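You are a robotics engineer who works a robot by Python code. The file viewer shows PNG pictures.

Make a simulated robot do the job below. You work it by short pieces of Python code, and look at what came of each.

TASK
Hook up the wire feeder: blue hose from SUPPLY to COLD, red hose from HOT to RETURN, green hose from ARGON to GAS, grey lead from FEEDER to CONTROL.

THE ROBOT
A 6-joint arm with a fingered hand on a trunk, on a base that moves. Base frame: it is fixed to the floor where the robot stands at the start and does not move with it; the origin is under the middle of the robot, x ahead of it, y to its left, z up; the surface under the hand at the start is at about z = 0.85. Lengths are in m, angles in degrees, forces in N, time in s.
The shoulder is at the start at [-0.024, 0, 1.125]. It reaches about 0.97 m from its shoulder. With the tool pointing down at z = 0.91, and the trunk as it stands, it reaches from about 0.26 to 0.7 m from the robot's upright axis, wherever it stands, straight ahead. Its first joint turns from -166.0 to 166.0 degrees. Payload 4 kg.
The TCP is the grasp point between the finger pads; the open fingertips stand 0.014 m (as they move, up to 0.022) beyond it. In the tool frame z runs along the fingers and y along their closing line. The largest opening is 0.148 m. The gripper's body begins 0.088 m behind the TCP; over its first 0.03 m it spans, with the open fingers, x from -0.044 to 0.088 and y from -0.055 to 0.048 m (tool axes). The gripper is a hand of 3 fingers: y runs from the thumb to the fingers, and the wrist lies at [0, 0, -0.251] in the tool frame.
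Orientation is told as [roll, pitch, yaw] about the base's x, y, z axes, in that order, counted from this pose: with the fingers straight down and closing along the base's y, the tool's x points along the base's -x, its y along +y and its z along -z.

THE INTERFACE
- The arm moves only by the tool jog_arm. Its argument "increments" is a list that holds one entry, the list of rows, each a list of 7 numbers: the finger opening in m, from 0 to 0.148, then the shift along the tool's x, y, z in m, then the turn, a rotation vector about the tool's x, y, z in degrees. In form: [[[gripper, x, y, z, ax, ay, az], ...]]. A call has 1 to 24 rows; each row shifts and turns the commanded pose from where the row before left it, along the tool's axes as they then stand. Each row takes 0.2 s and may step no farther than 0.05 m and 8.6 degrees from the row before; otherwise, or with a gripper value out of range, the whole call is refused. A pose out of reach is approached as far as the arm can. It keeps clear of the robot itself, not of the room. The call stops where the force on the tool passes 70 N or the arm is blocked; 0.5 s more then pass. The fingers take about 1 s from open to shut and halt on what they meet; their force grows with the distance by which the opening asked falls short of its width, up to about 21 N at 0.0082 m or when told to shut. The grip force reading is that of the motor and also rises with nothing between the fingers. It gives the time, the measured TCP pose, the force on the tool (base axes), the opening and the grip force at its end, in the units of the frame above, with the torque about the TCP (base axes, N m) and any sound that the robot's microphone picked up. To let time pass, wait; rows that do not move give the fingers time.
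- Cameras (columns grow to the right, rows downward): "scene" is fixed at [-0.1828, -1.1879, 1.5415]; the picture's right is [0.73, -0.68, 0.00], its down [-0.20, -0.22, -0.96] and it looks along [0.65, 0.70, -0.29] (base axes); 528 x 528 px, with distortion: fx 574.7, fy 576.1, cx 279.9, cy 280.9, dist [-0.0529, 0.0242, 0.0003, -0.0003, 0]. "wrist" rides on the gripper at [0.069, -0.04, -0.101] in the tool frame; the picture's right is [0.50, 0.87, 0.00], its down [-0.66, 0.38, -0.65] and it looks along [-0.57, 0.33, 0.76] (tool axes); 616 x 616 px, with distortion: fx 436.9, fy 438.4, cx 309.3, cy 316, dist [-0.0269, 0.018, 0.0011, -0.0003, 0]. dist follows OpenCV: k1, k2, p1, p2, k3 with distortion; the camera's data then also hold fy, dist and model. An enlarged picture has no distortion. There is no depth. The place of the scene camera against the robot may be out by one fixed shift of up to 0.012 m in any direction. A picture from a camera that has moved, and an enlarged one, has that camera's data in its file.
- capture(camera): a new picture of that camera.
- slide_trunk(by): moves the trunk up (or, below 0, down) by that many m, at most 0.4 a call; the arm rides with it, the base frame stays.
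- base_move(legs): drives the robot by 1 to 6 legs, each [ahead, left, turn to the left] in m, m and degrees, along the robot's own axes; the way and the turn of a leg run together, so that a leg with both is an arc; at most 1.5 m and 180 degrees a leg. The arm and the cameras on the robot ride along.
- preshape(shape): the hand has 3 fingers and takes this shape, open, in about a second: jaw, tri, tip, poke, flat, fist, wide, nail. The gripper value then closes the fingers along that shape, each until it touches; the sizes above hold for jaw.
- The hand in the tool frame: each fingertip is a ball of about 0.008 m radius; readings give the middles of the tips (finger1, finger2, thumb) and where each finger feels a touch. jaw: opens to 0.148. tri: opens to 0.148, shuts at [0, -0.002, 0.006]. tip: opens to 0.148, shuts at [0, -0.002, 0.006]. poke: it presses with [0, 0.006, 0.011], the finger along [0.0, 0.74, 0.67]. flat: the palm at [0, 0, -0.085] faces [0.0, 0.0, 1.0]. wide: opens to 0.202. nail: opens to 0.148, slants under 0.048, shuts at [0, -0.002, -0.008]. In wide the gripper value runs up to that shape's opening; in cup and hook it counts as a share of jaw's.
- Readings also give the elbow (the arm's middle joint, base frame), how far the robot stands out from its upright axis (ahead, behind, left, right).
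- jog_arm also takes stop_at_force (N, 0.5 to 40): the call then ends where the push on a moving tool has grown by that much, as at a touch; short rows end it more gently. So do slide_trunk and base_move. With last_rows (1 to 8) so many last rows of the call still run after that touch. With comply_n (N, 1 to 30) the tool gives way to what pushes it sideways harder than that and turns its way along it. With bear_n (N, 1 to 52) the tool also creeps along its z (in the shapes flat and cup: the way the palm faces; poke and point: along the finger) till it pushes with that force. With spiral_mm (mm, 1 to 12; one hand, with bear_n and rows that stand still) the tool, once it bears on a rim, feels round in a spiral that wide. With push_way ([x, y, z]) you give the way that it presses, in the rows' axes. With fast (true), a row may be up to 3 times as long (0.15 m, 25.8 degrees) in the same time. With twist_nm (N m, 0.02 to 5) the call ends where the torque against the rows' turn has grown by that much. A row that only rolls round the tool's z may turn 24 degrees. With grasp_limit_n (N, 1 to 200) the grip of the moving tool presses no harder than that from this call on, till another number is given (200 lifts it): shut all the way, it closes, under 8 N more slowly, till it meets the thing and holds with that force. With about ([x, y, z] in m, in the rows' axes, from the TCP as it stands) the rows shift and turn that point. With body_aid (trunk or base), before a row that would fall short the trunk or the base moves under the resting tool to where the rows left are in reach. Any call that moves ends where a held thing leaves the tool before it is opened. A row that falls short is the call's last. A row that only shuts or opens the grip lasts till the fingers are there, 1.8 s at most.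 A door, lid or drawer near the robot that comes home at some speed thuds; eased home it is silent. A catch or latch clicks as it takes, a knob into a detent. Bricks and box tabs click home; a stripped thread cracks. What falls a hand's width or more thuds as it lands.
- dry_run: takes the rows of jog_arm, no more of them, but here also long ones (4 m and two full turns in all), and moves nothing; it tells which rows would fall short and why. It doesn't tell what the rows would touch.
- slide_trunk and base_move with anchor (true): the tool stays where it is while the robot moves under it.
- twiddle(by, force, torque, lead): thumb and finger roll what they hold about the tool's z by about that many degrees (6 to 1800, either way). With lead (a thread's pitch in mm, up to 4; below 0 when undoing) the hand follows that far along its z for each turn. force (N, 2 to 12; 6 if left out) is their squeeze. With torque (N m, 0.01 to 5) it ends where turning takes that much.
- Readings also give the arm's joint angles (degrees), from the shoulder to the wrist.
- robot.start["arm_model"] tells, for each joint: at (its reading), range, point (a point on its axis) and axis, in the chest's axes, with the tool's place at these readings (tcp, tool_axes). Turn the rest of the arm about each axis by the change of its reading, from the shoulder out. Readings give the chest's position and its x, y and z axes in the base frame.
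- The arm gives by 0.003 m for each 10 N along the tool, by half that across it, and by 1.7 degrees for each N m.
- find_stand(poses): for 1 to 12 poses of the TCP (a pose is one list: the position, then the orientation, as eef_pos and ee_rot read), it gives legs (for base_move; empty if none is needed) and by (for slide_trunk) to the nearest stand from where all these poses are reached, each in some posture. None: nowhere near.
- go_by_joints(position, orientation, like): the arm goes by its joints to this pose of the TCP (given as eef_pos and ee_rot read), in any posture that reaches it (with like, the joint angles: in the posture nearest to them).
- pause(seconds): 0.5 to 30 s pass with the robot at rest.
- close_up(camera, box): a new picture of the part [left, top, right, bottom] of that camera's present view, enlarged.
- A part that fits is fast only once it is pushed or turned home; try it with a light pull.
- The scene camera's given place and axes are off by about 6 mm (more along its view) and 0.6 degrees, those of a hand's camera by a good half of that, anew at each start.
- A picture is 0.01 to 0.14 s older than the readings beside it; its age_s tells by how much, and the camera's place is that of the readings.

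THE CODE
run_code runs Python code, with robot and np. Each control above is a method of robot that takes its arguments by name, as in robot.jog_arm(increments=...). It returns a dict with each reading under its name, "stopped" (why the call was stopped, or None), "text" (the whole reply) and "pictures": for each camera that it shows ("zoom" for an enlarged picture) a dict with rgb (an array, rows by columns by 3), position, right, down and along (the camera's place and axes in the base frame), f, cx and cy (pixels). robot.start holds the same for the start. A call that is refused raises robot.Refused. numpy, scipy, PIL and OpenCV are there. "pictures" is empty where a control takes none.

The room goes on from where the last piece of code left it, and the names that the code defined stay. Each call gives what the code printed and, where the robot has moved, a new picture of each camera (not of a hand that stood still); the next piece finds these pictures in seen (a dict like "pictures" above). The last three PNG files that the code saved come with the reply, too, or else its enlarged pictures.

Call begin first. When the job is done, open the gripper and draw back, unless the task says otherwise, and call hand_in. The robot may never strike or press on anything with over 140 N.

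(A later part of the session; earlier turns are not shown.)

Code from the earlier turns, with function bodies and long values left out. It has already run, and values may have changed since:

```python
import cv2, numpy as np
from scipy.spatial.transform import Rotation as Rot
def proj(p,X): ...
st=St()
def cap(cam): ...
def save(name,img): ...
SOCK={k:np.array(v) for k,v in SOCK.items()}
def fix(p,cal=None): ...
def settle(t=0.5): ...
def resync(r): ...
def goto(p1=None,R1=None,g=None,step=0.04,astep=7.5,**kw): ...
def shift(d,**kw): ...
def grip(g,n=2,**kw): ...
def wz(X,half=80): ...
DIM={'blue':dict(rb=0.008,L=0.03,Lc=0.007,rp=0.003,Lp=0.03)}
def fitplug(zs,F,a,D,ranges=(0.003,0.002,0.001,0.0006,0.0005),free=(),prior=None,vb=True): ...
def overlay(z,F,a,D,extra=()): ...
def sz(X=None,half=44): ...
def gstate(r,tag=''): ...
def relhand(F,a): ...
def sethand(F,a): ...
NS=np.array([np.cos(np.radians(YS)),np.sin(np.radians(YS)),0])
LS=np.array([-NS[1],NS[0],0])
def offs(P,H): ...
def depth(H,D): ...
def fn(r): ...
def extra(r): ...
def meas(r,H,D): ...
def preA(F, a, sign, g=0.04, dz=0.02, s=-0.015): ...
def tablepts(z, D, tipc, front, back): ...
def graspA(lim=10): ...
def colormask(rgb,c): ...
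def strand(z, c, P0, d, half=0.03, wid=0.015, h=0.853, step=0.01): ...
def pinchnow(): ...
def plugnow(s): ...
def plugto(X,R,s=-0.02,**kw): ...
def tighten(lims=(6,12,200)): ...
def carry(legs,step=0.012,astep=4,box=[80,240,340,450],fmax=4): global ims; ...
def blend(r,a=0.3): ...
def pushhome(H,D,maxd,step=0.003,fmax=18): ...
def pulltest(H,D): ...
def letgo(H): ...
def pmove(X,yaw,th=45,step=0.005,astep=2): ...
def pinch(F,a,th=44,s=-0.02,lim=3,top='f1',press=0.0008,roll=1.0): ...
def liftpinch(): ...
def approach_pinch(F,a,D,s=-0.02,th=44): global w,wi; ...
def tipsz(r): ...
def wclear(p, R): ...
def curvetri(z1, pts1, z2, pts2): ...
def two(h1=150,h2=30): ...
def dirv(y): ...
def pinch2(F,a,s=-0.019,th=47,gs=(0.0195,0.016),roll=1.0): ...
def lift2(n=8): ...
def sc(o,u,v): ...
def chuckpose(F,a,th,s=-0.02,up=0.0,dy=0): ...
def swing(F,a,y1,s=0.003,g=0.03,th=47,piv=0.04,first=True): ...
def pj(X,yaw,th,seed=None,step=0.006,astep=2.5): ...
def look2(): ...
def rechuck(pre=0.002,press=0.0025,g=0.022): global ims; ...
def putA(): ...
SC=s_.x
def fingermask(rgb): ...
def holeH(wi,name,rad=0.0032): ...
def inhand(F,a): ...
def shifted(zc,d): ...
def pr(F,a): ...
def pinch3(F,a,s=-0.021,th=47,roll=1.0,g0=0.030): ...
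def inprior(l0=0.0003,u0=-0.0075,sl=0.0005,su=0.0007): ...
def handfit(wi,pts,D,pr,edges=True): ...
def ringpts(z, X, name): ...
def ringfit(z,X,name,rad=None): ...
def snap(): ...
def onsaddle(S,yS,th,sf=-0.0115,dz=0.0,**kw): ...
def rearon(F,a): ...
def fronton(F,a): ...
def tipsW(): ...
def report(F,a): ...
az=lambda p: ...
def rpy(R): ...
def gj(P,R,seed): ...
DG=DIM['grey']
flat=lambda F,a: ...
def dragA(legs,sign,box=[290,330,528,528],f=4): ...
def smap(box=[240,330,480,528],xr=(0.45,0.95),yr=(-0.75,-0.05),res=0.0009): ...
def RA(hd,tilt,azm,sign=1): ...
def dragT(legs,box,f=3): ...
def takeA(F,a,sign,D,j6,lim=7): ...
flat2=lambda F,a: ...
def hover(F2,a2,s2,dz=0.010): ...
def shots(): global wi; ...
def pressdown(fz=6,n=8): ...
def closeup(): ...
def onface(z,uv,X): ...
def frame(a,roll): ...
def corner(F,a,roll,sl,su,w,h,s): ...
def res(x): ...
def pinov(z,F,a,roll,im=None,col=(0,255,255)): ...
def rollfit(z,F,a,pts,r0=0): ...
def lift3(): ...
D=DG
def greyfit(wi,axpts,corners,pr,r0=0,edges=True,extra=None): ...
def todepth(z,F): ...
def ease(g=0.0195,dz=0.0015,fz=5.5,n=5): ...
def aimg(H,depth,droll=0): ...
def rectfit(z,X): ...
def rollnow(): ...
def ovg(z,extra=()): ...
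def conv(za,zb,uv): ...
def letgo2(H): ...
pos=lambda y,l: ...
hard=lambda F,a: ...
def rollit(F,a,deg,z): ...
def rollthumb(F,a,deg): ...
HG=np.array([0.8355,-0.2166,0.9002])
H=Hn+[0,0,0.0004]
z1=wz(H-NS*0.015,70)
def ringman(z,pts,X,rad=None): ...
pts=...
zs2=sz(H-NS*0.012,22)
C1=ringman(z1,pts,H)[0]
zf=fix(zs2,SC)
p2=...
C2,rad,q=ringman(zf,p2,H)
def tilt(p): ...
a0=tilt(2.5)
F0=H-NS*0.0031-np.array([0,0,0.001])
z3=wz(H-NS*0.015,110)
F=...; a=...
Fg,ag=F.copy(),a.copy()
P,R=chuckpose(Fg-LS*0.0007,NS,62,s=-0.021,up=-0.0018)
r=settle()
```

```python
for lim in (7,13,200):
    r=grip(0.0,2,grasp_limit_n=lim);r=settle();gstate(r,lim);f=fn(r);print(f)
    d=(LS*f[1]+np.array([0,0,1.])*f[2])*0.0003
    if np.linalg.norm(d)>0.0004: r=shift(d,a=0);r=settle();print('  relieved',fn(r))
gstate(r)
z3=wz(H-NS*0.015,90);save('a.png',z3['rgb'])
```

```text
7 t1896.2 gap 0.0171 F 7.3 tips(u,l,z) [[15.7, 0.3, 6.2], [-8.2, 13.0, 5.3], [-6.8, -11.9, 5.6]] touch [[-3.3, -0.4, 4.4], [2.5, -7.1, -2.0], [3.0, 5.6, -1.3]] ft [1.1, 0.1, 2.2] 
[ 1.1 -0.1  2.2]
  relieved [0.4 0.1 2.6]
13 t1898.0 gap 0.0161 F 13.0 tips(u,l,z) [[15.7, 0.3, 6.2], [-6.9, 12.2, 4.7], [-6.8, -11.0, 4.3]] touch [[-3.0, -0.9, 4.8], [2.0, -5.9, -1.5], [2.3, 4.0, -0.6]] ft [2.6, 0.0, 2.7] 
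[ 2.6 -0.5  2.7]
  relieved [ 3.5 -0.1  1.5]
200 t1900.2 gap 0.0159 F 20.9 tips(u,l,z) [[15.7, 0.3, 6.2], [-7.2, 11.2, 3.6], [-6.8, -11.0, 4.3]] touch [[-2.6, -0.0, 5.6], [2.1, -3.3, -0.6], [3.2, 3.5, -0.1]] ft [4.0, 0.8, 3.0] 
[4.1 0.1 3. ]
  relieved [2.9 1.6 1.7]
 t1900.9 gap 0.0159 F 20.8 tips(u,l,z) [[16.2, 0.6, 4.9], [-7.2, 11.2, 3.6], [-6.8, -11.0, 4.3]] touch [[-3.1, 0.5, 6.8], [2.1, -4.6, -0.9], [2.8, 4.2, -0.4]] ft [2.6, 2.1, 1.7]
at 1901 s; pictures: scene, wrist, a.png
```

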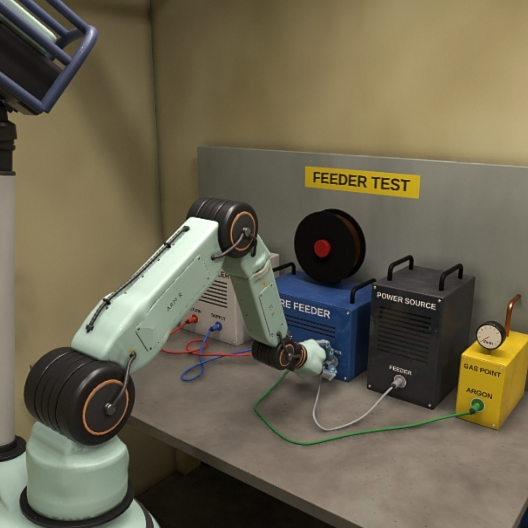

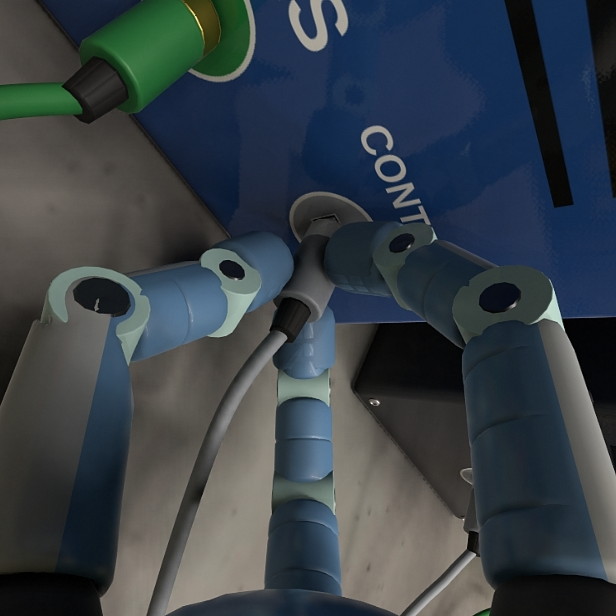

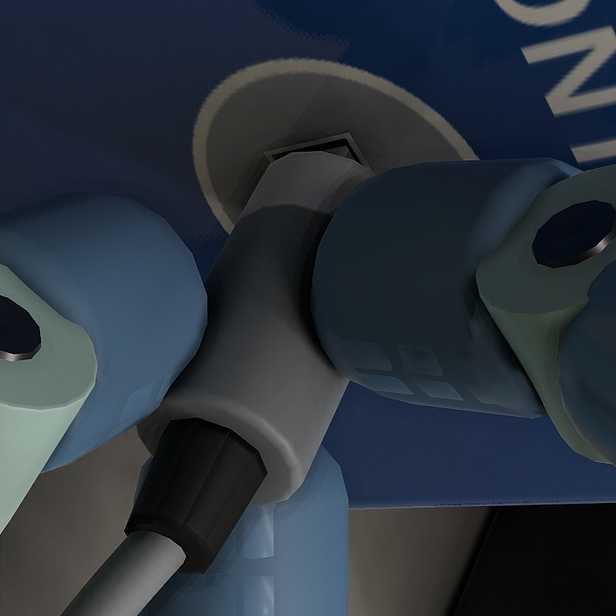

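```python
st.Ft=st.cR.T@(H-NS*0.003-st.cp);st.at=st.cR.T@NS
print(depth(H,D))
s=pushhome(H,D,0.024,step=0.0015,fmax=23);print(s)
z3=wz(H-NS*0.015,90);save('a.png',z3['rgb'])
```

```text
[10.  0.  0.]
[11.5  0.   0. ] [11.4 -1.5 -0. ] [ 1.  -0.5  1.5] 20.8 []
[13.  0.  0.] [11.1 -1.4  1. ] [-2.3  0.   1.4] 19.8 []
[14.5  0.   0. ] [11.7 -0.1  1.7] [-6.3  1.4  2.6] 20.6 []
[16.  0.  0.] [11.9 -0.4  1.8] [-7.8  0.7  3.6] 20.7 []
[17.5  0.   0. ] [12.2 -2.1  1.4] [-11.6  -1.1   2.6] 20.6 []
[19.  0.  0.] [13.2 -1.   1.9] [-11.3   0.2   3.5] 21.0 ['heard: snap']
 t1904.7 gap 0.0172 F 21.0 tips(u,l,z) [[14.9, -0.0, 5.2], [-8.3, 10.2, 3.9], [-6.4, -11.2, 4.5]] touch [[-4.3, -0.1, 5.7], [2.9, -3.5, -0.5], [1.9, 3.4, -1.2]] ft [-11.2, -1.8, 3.5] 
True
at 1905 s; pictures: scene, wrist, a.png
```

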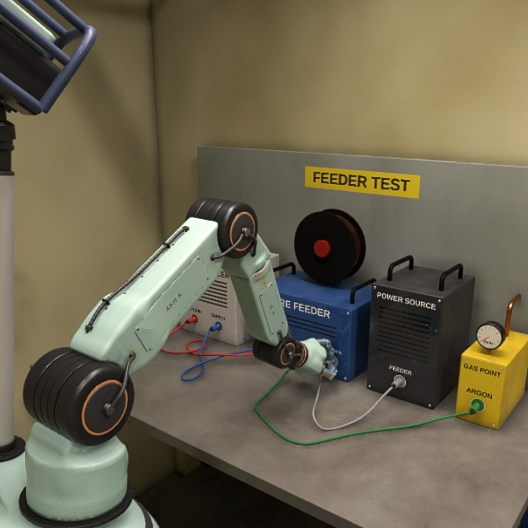

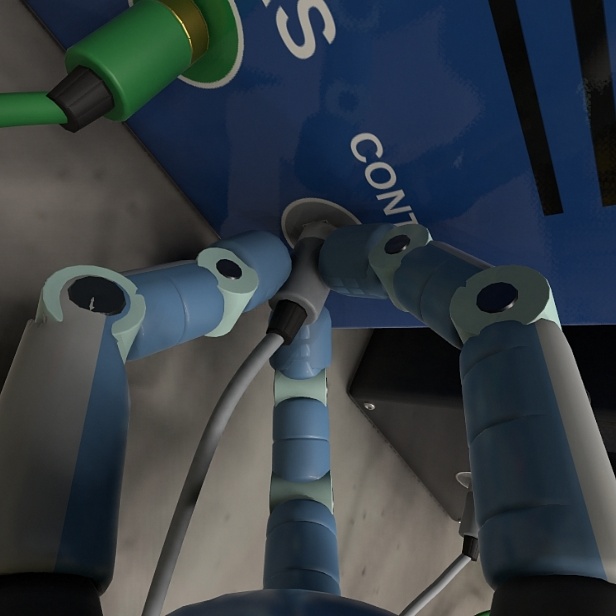

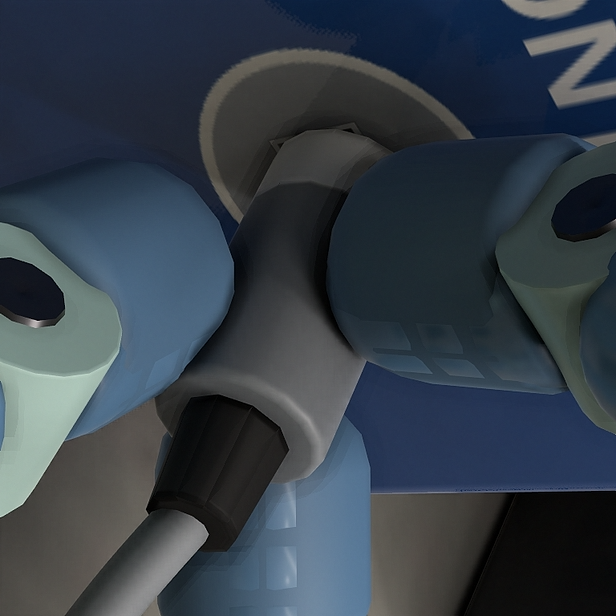

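```python
pulltest(H,D)
z3=wz(H-NS*0.015,90);save('a.png',z3['rgb'])
```

```text
[17.  0.  0.] [13.1 -1.2  1.8] [-7.5  0.7  2.7] []
[15.  0.  0.] [12.8 -1.2  1.8] [-3.6  0.8  2.8] []
[13.  0.  0.] [12.4 -2.   1.4] [ 0.7 -0.7  2. ] []
[11.  0.  0.] [11.9 -2.1  1.2] [4.9 0.1 1.6] []
at 1909 s; pictures: scene, wrist, a.png
```

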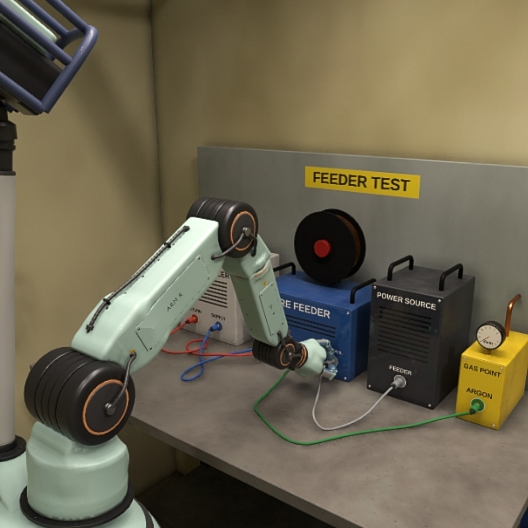

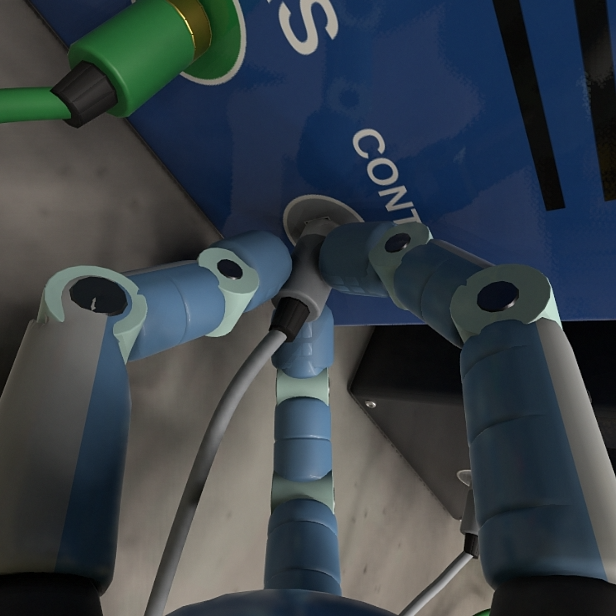

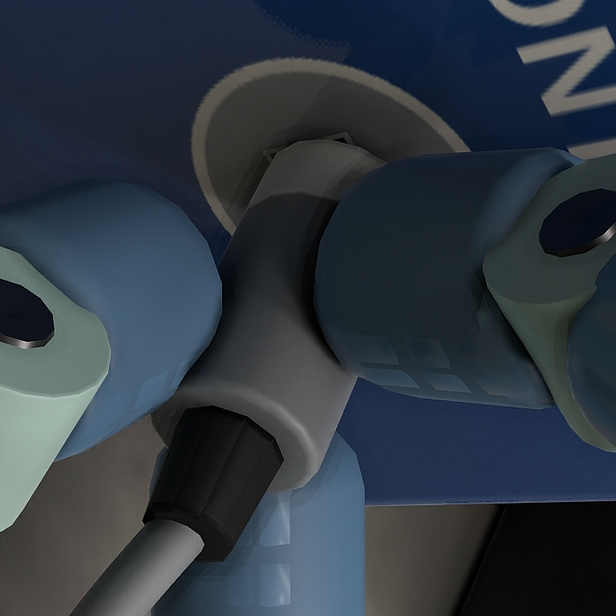

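```python
for i in range(3):
    r=shift(NS*0.002,step=0.001,a=0);print(depth(H,D).round(1),meas(r,H,D),fn(r),extra(r))
for i in range(2):
    r=shift(-NS*0.0015,step=0.001,a=0);print(depth(H,D).round(1),meas(r,H,D),fn(r),extra(r))
r=grip(0.036,3);gstate(r);resync(settle())
z3=wz(H-NS*0.015,110);save('a.png',z3['rgb'])
r=shift(-NS*0.010+[0,0,0.004],step=0.004,stop_at_force=3)
r=shift([0,0,0.05],step=0.01,stop_at_force=3);gstate(r);print(extra(r))
```

```text
[14.  0.  0.] [12.2 -1.9  1.4] [-1.1 -0.1  2.8] []
[16.  0.  0.] [12.7 -1.9  1.7] [-5.6 -0.   3.1] []
[18.  0.  0.] [12.9 -1.9  1.9] [-7.4 -0.2  2.7] []
[16.5  0.   0. ] [12.8 -1.9  1.8] [-5.5 -0.9  2.6] []
[15.  0.  0.] [12.7 -1.9  1.7] [-3.6  0.   2.9] []
 t1915.2 gap 0.0354 F 0.1 tips(u,l,z) [[25.5, 1.3, 6.3], [-12.9, 22.5, 6.3], [-13.3, -22.2, 6.0]] touch [None, None, None] ft [0.6, 0.7, 0.1] 
 t1919.2 gap 0.0354 F 0.2 tips(u,l,z) [[25.5, 1.3, 6.3], [-12.9, 22.5, 6.3], [-13.3, -22.2, 6.0]] touch [None, None, None] ft [0.5, 0.1, 0.0] 
[]
at 1919 s; pictures: scene, wrist, a.png
```

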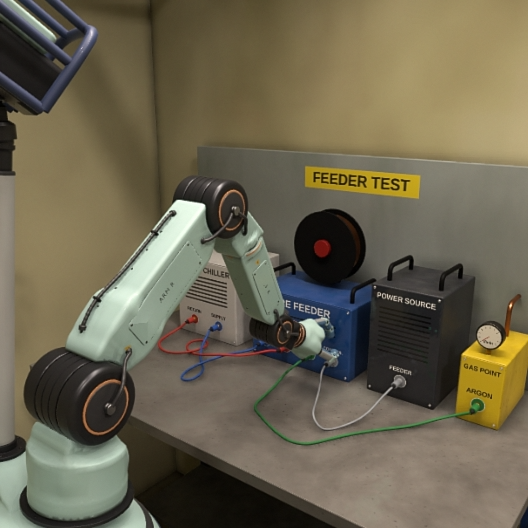

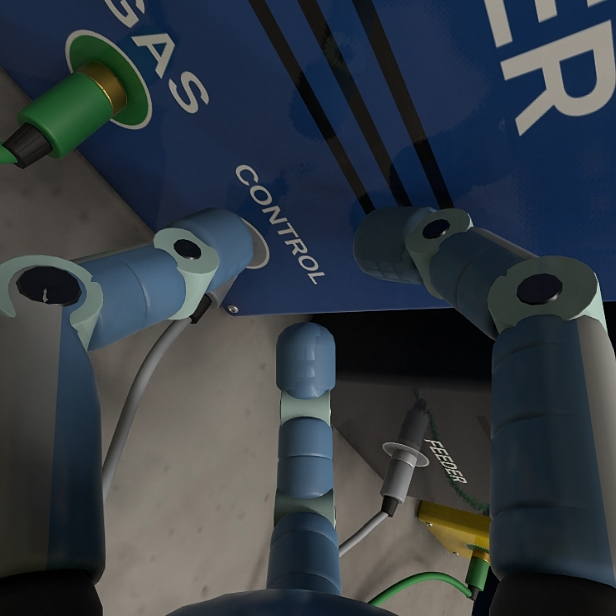

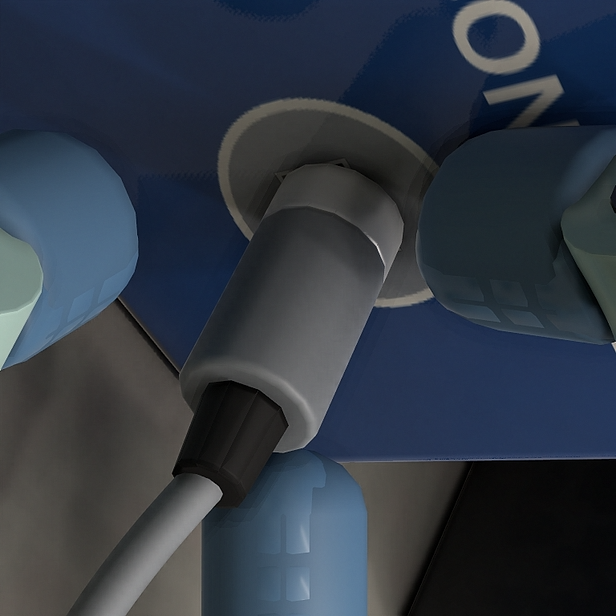

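```python
Dg=DIM['green'];print(Dg,HG)
za=wz(HG-NS*0.015,85)
zs=sz(HG-NS*0.012,22);zfg=fix(zs,SC)
P,R=chuckpose(HG,NS,62,s=-0.021,up=0.0)
r=goto(P+[0,0,0.05]-NS*0.008,R,step=0.02)
r=goto(P+[0,0,0.028]-NS*0.004,R,step=0.006,stop_at_force=3);resync(settle());gstate(r)
zb=wz(HG-NS*0.015,100)
Cs=[]
for z in (za,zb,zfg):
    try:
        C=ringfit(z,HG,'GAS');print(C);Cs.append(C[0])
    except Exception as e:print(e);Cs.append(None)
save('a.png',za['rgb']);save('b.png',zb['rgb']);save('c.png',zs['rgb'])
```

```text
{'rb': 0.008, 'L': 0.03, 'Lc': 0.007, 'rp': 0, 'Lp': 0.01} [ 0.8355 -0.2166  0.9002]
 t1921.9 gap 0.0354 F 0.1 tips(u,l,z) [[25.5, 1.3, 6.3], [-12.9, 22.5, 6.3], [-13.3, -22.2, 6.0]] touch [None, None, None] ft [-1.1, -0.2, -0.9] 
(array([ 0.8352, -0.2151,  0.8983]), np.float64(0.014504106667112524), np.float64(0.576347378506278))
(array([ 0.8355, -0.2163,  0.8985]), np.float64(0.014534728256445913), np.float64(63.601081385891675))
(array([ 0.8358, -0.2185,  0.9008]), np.float64(0.014077371053740637), np.float64(52.283176619566646))
at 1922 s; pictures: scene, wrist, a.png, b.png, c.png
```

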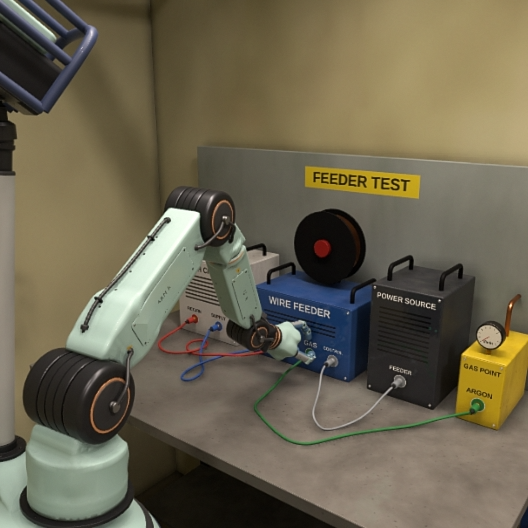

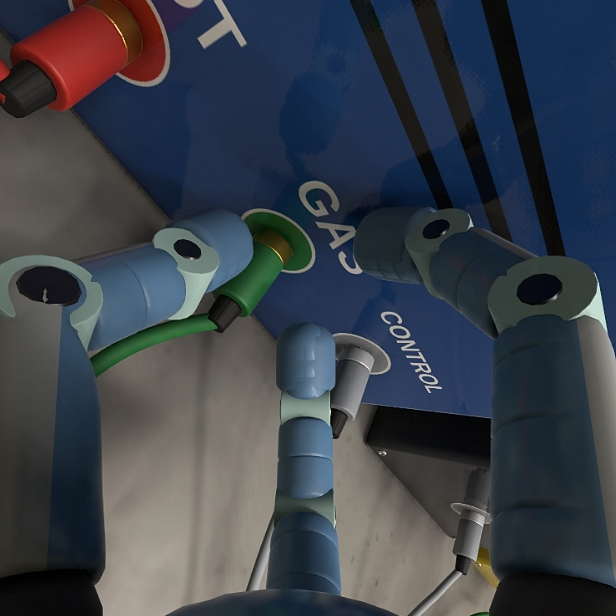

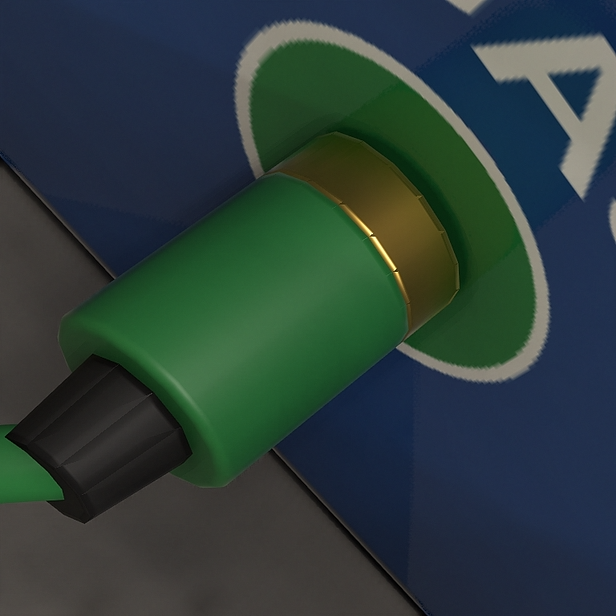

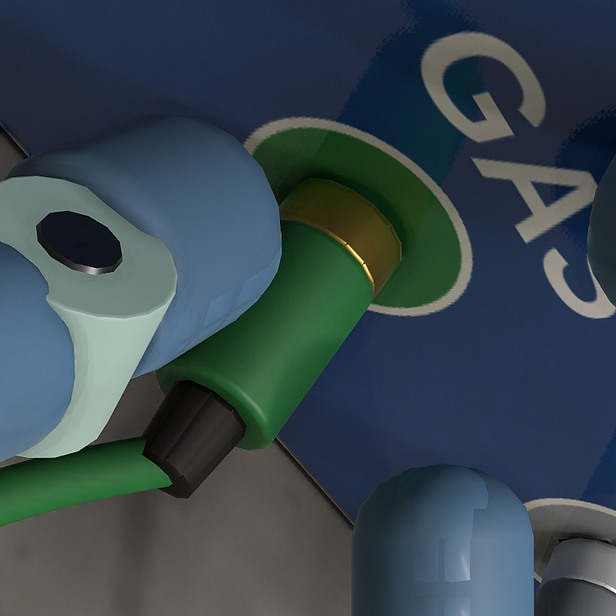

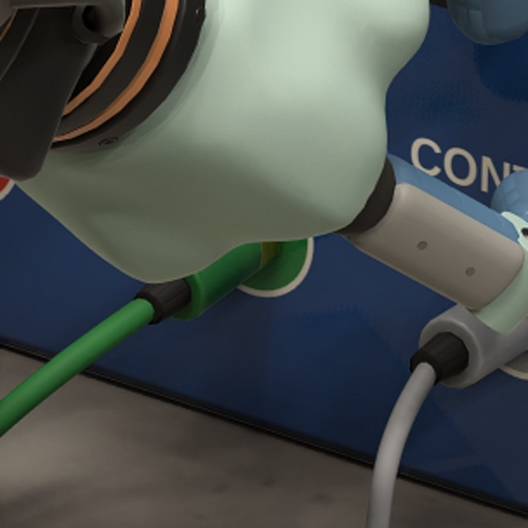

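```python
Cg=Cs[1]
za2=dict(za);za2['position']=za['position']+(Cs[1]-Cs[0])
zb['mask']=fingermask(zb['rgb'])
for p0 in (3,10):
  F,a,_=fitplug([za2,zb],Cg-tilt(p0)*0.001,tilt(p0),Dg,ranges=(0.002,0.001,0.0006));print(offs(F,Cg).round(1),offs(F+a*0.010,Cg).round(1))
save('a.png',overlay(za2,F,a,Dg,[Cg]));save('b.png',overlay(zb,F,a,Dg,[Cg]))
```

```text
F [ 0.8349 -0.2163  0.8982] yaw 10.2 pitch 8.8 inl 88/99 {}
[-0.5  0.1 -0.3] [9.4 0.1 1.2]
F [ 0.8349 -0.2163  0.8983] yaw 10.3 pitch 9.1 inl 86/94 {}
[-0.5  0.1 -0.2] [9.3 0.1 1.3]
at 1922 s; pictures: a.png, b.png
```

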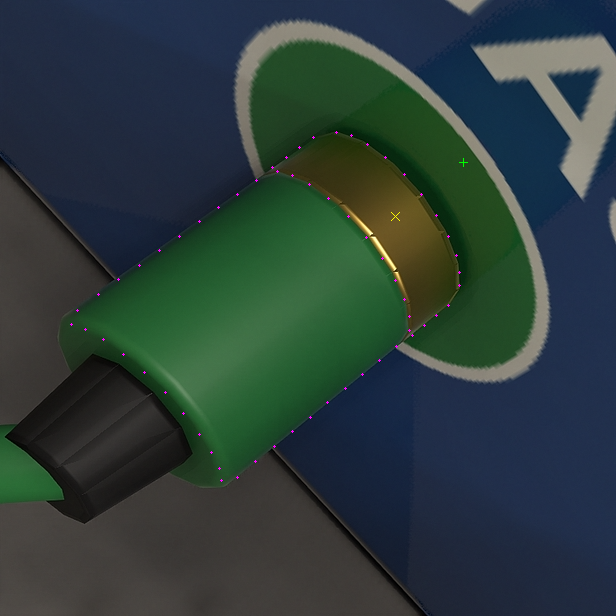

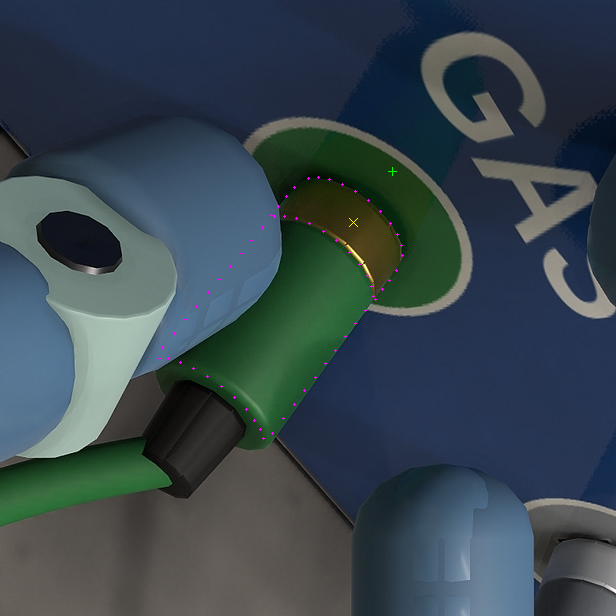

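```python
Fg,ag=F.copy(),a.copy()
P,R=chuckpose(Fg,ag,67,s=-0.020,up=0.0)
r=goto(P+[0,0,0.018],R,step=0.006,astep=2,stop_at_force=3);resync(settle())
r=goto(P,R,step=0.004,stop_at_force=2.5);r=settle();r=goto(P,R);r=settle();gstate(r);print((np.array(r['eef_pos'])-P).round(4))
z3=wz(HG-NS*0.015,110)
F,a,_=fitplug([z3],Fg,ag,Dg,ranges=(0.002,0.001),prior=lambda F,a:[((F-Fg)@NS)/0.0003,(a[2]-ag[2])/0.02,(a@LS)/0.02]);print(offs(F,Fg));relhand(F,a)
save('a.png',overlay(z3,F,a,Dg,[Cg]))
```

```text
t1926.9 gap 0.0354 F 0.1 tips(u,l,z) [[25.5, 1.3, 6.3], [-12.9, 22.5, 6.3], [-13.3, -22.2, 6.0]] touch [None, None, None] ft [0.0, 0.1, 1.3] 
[-0.0012  0.0004  0.0013]
F [ 0.8335 -0.2165  0.8977] yaw 9.4 pitch 5.5 inl 54/67 {}
[-1.41    0.0891 -0.5604]
centroid s -18.8, axis offset lat -0.2 up 0.4 mm, lean 61.6 side 0.9
at 1927 s; pictures: scene, wrist, a.png
```

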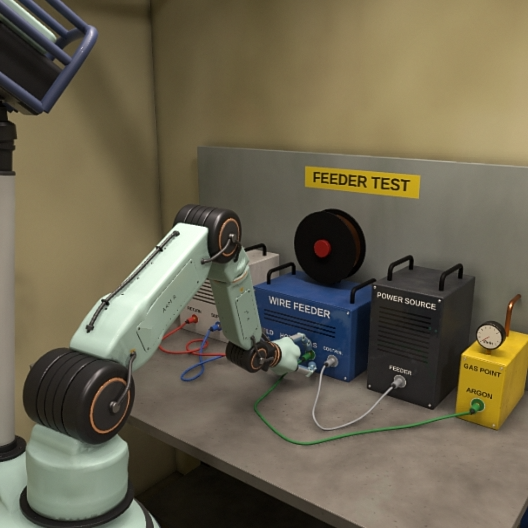

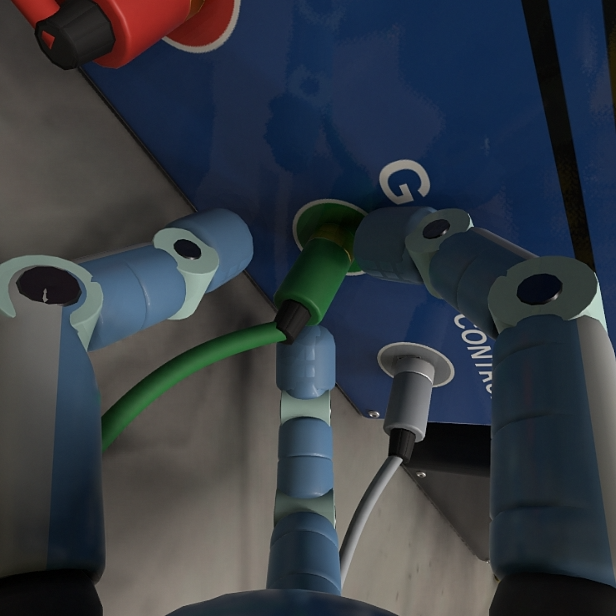

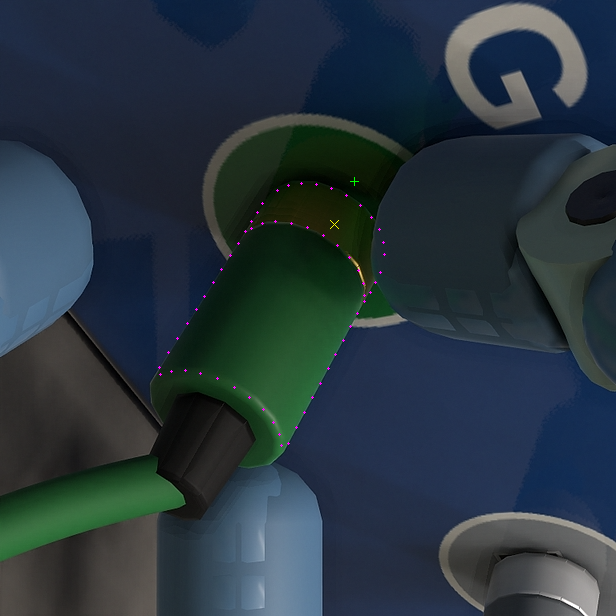

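```python
r=shift(-NS*0.001,a=0)
r=grip(0.026,2,grasp_limit_n=3);r=settle();gstate(r)
r=grip(0.012,2,grasp_limit_n=3);r=settle();gstate(r);print(fn(r),extra(r))
z3=wz(HG-NS*0.015,110);save('a.png',z3['rgb'])
```

```text
t1928.9 gap 0.0251 F 0.0 tips(u,l,z) [[20.3, -0.1, 5.6], [-10.3, 18.3, 5.9], [-10.7, -18.1, 5.9]] touch [None, None, None] ft [-0.5, 0.4, 0.0] 
 t1930.6 gap 0.0152 F 2.9 tips(u,l,z) [[17.6, -0.1, 6.6], [-7.9, 13.5, 5.0], [-7.0, -12.3, 5.0]] touch [[-4.8, 0.7, 2.7], [3.2, -6.8, -1.1], [3.3, 5.6, -1.6]] ft [2.7, 0.0, 2.4] 
[ 2.7 -0.5  2.4] []
at 1931 s; pictures: scene, wrist, a.png
```

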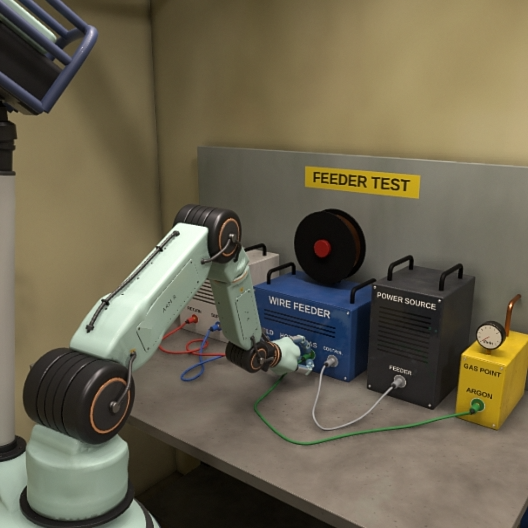

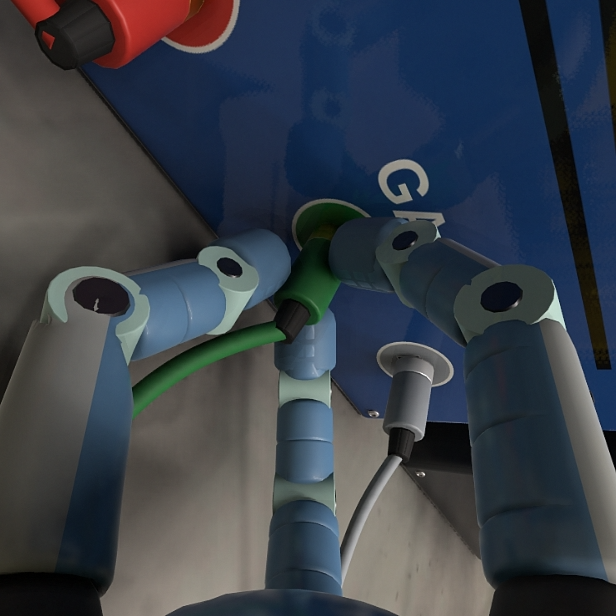

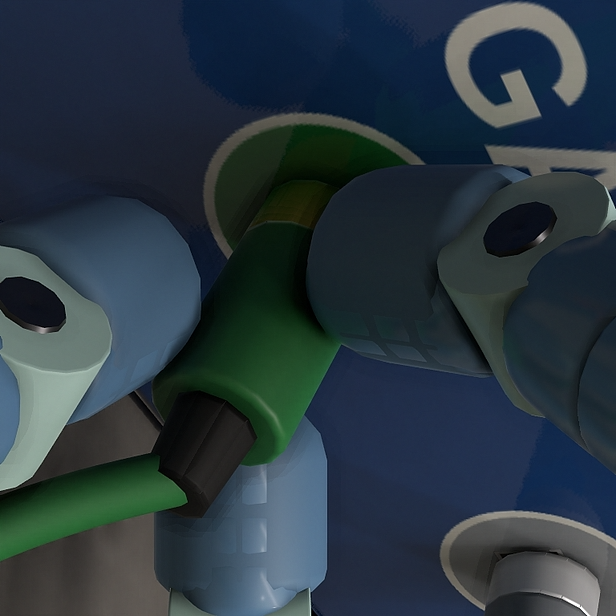

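```python
r=shift(NS*0.002+[0,0,0.0005],step=0.001,a=0);print(fn(r))
for lim in (7,13,200):
    r=grip(0.0,2,grasp_limit_n=lim);r=settle();gstate(r,lim);f=fn(r);print(f,extra(r))
    if f[0]>0: r=shift(NS*min(0.002,f[0]*0.0005+0.0005),step=0.001,a=0);print('  relieved',fn(r))
sethand(Fg,ag)
for k in range(3):
    Q=Rot.from_rotvec(LS*np.radians(3)).as_matrix();c=plugnow(0)
    r=goto(c+Q@(st.cp-c)+NS*0.0005,Q@st.cR,step=0.001,astep=1.5,a=0);r=settle(0.5);print('pitch',np.degrees(np.arcsin((st.cR@st.at)[2])).round(1),fn(r),r['wrist_torque'],extra(r))
z3=wz(HG-NS*0.015,110);save('a.png',z3['rgb'])
```

```text
[-0.7 -0.9  2. ]
7 t1932.6 gap 0.015 F 8.0 tips(u,l,z) [[15.7, -0.0, 7.0], [-7.8, 12.5, 5.4], [-7.3, -11.1, 5.4]] touch [[-3.2, -0.3, 1.7], [3.1, -4.7, -1.3], [3.1, 5.5, -1.2]] ft [-1.9, -0.6, 2.2] 
[-2.  -0.3  2.2] []
13 t1933.6 gap 0.0148 F 13.5 tips(u,l,z) [[15.7, -0.0, 7.0], [-6.9, 12.2, 5.3], [-5.9, -10.4, 4.7]] touch [[-3.8, 1.7, 2.8], [2.4, -3.4, -1.7], [2.7, 4.0, -0.4]] ft [-0.4, 0.2, 2.4] 
[-0.4  0.3  2.4] []
200 t1934.9 gap 0.015 F 20.4 tips(u,l,z) [[15.7, -0.0, 7.0], [-6.9, 12.2, 5.3], [-5.0, -9.1, 4.3]] touch [[-3.4, 1.1, 2.5], [2.9, -4.2, -2.0], [2.4, 3.5, -1.3]] ft [0.5, 0.7, 3.1] 
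[0.6 0.6 3.1] []
  relieved [0.4 0.  3.6]
centroid s -18.4, axis offset lat 0.2 up -0.6 mm, lean 57.9 side 0.0
pitch 6.1 [-2.6 -0.   2.5] [0.0, -0.12, -0.04] []
pitch 3.1 [-3.3 -0.4  3.3] [0.03, -0.23, 0.05] []
pitch 0.1 [-5.5 -0.6  3.2] [0.06, -0.31, 0.03] []
at 1939 s; pictures: scene, wrist, a.png
```

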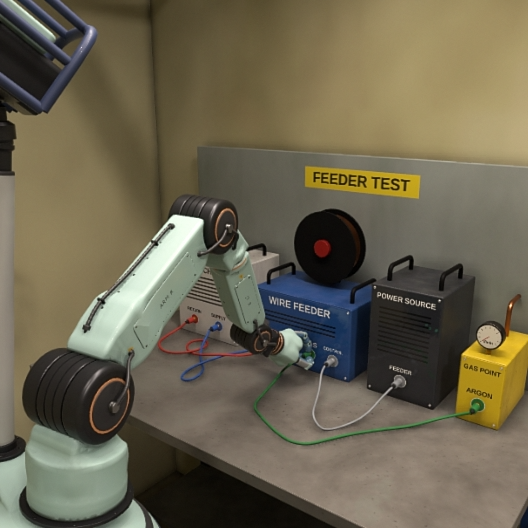

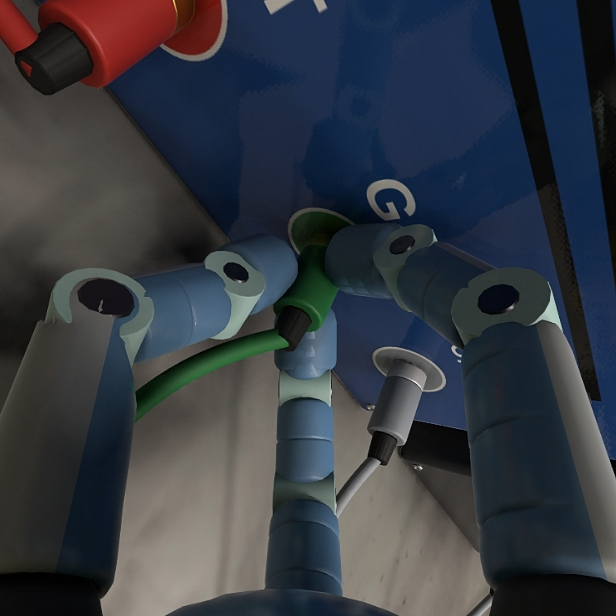

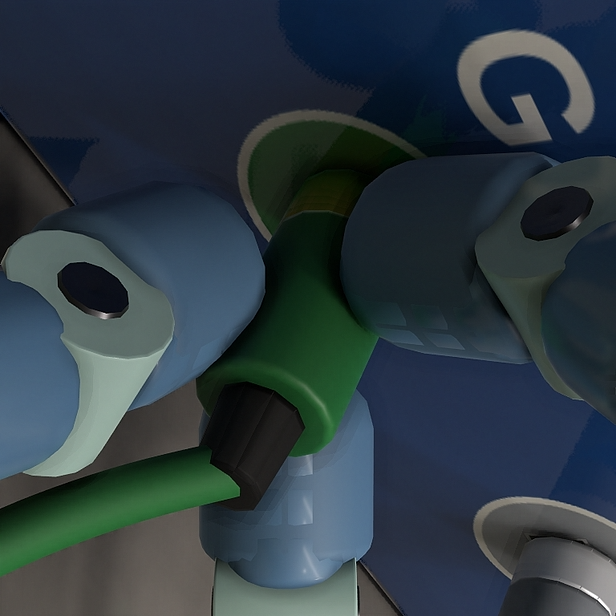

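```python
for i in range(3):
    r=shift([0,0,0.0008],step=0.001,a=0);r=settle(0.5);print(fn(r),extra(r))
    if fn(r)[2]<0.5:break
for i in range(5):
    r=shift(NS*0.0012,step=0.001,a=0);print(fn(r),r['gripper_force'],extra(r))
    if fn(r)[0]<-11.5:break
r=settle(0.6);gstate(r)
z3=wz(HG-NS*0.015,110);z3['mask']=fingermask(z3['rgb'])
Cn=ringfit(z3,HG,'ARGON');print(Cn)
F,a,_=fitplug([z3],Cn[0],tilt(2),Dg,ranges=(0.002,0.001),prior=lambda F,a:[(F-Cn[0])@LS/0.0003,(F-Cn[0])[2]/0.0003,(a@LS)/0.02]);print(offs(F,Cn[0]))
save('a.png',overlay(z3,F,a,Dg,[Cn[0]]))
```

```text
[-4.3  1.2  1.1] []
[-3.7  1.1  1.2] []
[-3.2  0.5 -0.2] []
[-5.6  0.4  0.1] 21.5 []
[-9.7  0.8  1.4] 21.1 []
[-10.9   0.    0.7] 21.1 []
[-14.9  -0.8   0.8] 21.0 []
 t1944.6 gap 0.0154 F 21.3 tips(u,l,z) [[15.8, 0.4, 4.6], [-6.9, 12.9, 4.2], [-6.2, -10.2, 4.0]] touch [[-3.5, -0.1, 6.1], [1.0, -4.9, -1.1], [3.3, 4.3, -1.3]] ft [-14.5, -1.4, 1.3] 
(array([ 0.8355, -0.2169,  0.8995]), np.float64(0.01492337247229226), np.float64(26.13033411115481))
F [ 0.8359 -0.2171  0.8997] yaw 10.2 pitch -0.3 inl 23/32 {}
[ 0.3326 -0.2412  0.1949]
at 1945 s; pictures: scene, wrist, a.png
```

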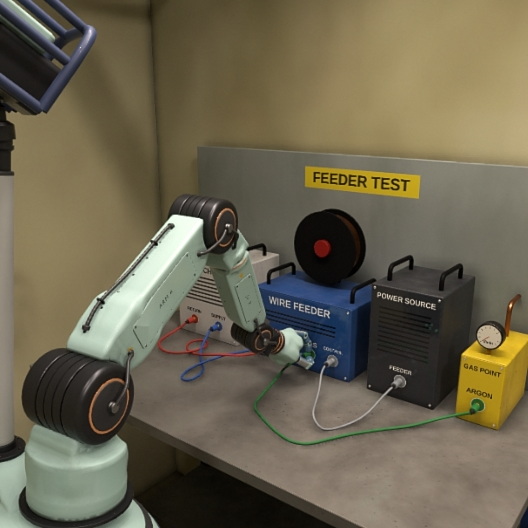

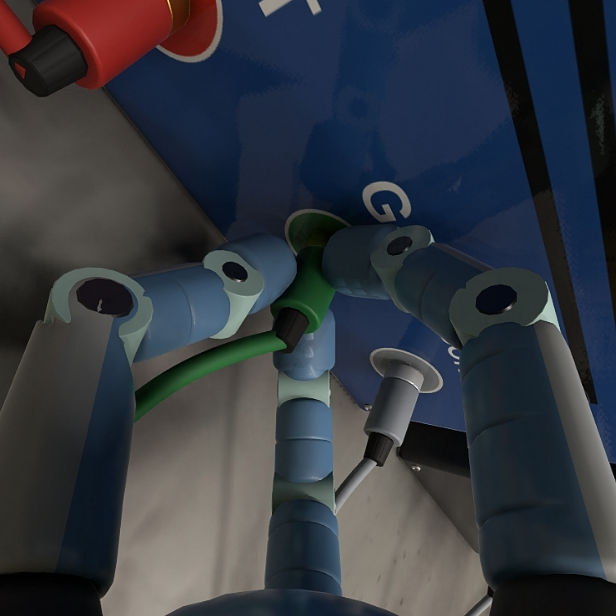

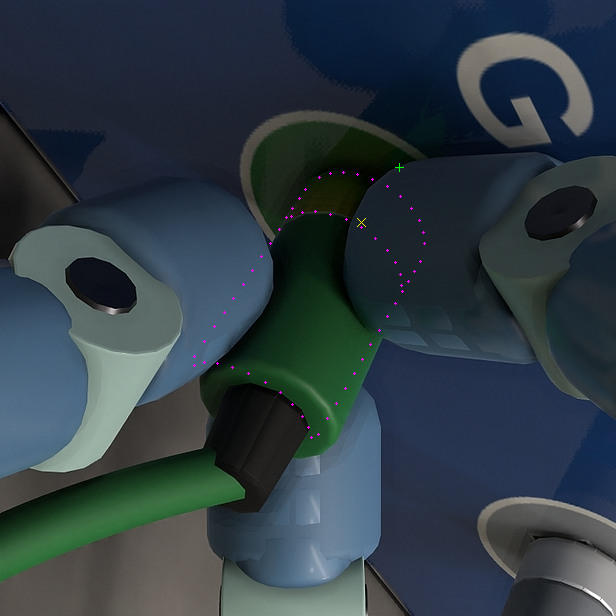

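```python
for i in range(12):
    r=shift(-NS*0.0012,step=0.001,a=0);print(fn(r),offs(np.array(r['eef_pos']),HG).round(1),extra(r))
    if fn(r)[0]>2.5:break
r=settle(0.6);print(fn(r))
for i in range(5):
    r=shift(NS*0.0015,step=0.001,a=0);print(fn(r),offs(np.array(r['eef_pos']),HG).round(1),extra(r))
    if fn(r)[0]<-5:break
r=shift(-NS*0.001,step=0.001,a=0);print(fn(r))
r=grip(0.036,3);gstate(r);resync(settle())
r=shift(-NS*0.006+[0,0,0.012],step=0.004,stop_at_force=3);resync(settle())
zb=wz(HG-NS*0.015,100);zb['mask']=fingermask(zb['rgb'])
Cn=ringfit(zb,HG,'ARGON');print(Cn)
F,a,_=fitplug([zb],Cn[0],tilt(3),Dg,ranges=(0.002,0.001,0.0006),prior=lambda F,a:[(F-Cn[0])@LS/0.0003,(F-Cn[0])[2]/0.0003,(a@LS)/0.03]);print(offs(F,Cn[0]))
save('a.png',overlay(zb,F,a,Dg,[Cn[0]]))
```

```text
[-11.4  -0.9  -0.3] [-23.7   0.8   5.5] []
[-8.8 -1.4 -0.1] [-23.9   0.9   5.4] []
[-6.2  0.9  0. ] [-24.1   0.8   5.3] []
[-3.8  1.1 -0.3] [-24.4   0.7   5.2] []
[-1.5  1.1  0.6] [-25.1   1.    4.4] []
[-0.9 -0.3 -0.4] [-25.3   1.    4.4] []
[ 2.2 -0.1  1.2] [-25.6   1.1   4.4] []
[ 5.1  1.4 -0.2] [-24.9   1.9   3.7] []
[ 4.  -0.1  0.5]
[1.  1.1 2.1] [-24.7   2.    3.7] []
[0.6 0.4 1. ] [-24.8   1.9   3.8] []
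[-2.1  0.3 -0.4] [-23.2   0.4   4.6] []
[-4.9  2.1  2.1] [-22.9   0.5   4.7] []
[-7.1  1.3  1.5] [-22.8   0.5   4.7] []
[-7.4  0.6  1.9]
 t1956.3 gap 0.0361 F 0.1 tips(u,l,z) [[24.4, -0.6, 5.0], [-14.1, 23.0, 6.8], [-12.1, -22.5, 6.2]] touch [[3.1, 1.1, 7.0], None, None] ft [-2.7, -0.9, -0.8] 
(array([ 0.8355, -0.2167,  0.8991]), np.float64(0.014563882777482669), np.float64(0.9760459850404086))
F [ 0.8345 -0.217   0.899 ] yaw 10.2 pitch -1.0 inl 42/50 {}
[-1.042  -0.1733 -0.0501]
at 1959 s; pictures: scene, wrist, a.png
```

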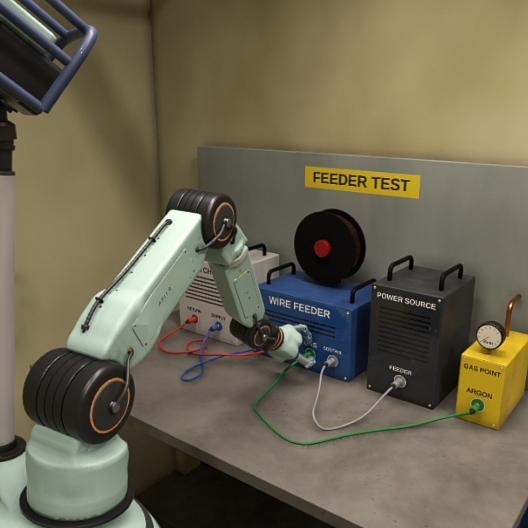

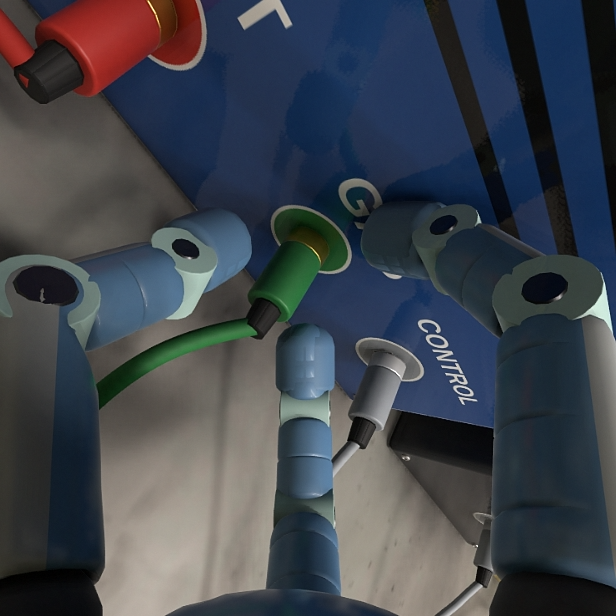

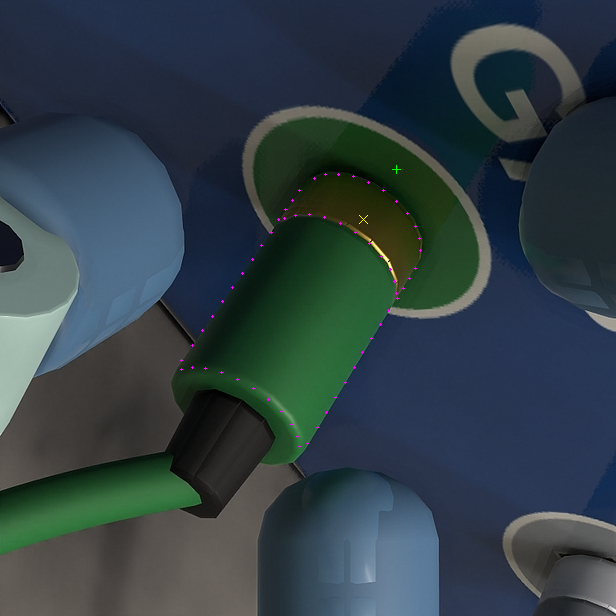

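```python
r=shift(-NS*0.004+[0,0,0.045],step=0.01,stop_at_force=3);gstate(r);print(extra(r))
r=grip(0.07,4);resync(settle())
w=fix(cap('wrist'))
for n in SOCK: print(n,proj(w,SOCK[n]).round(0))
ims=[]
for n,h in (('GAS',60),('CONTROL',52),('FEEDER',40),('ARGON',40)):
    try:
        z=wz(SOCK[n]-NS*0.012,h);ims.append(z['rgb'])
    except Exception as e:print(n,e);ims.append(np.zeros((616,616,3),np.uint8))
save('a.png',np.vstack([np.hstack(ims[:2]),np.hstack(ims[2:])]))
```

```text
t1960.9 gap 0.0363 F 0.1 tips(u,l,z) [[27.0, 0.8, 6.2], [-14.1, 23.0, 6.8], [-12.1, -22.5, 6.2]] touch [None, None, None] ft [0.6, -0.4, 0.0] 
[]
RETURN [ 96451. 123656.]
SUPPLY [-6.9603e+12 -8.8584e+12]
COLD [-155. -261.]
HOT [97. 60.]
GAS [247. 248.]
CONTROL [326. 348.]
FEEDER [446. 499.]
ARGON [507. 578.]
at 1963 s; pictures: scene, wrist, a.png
```

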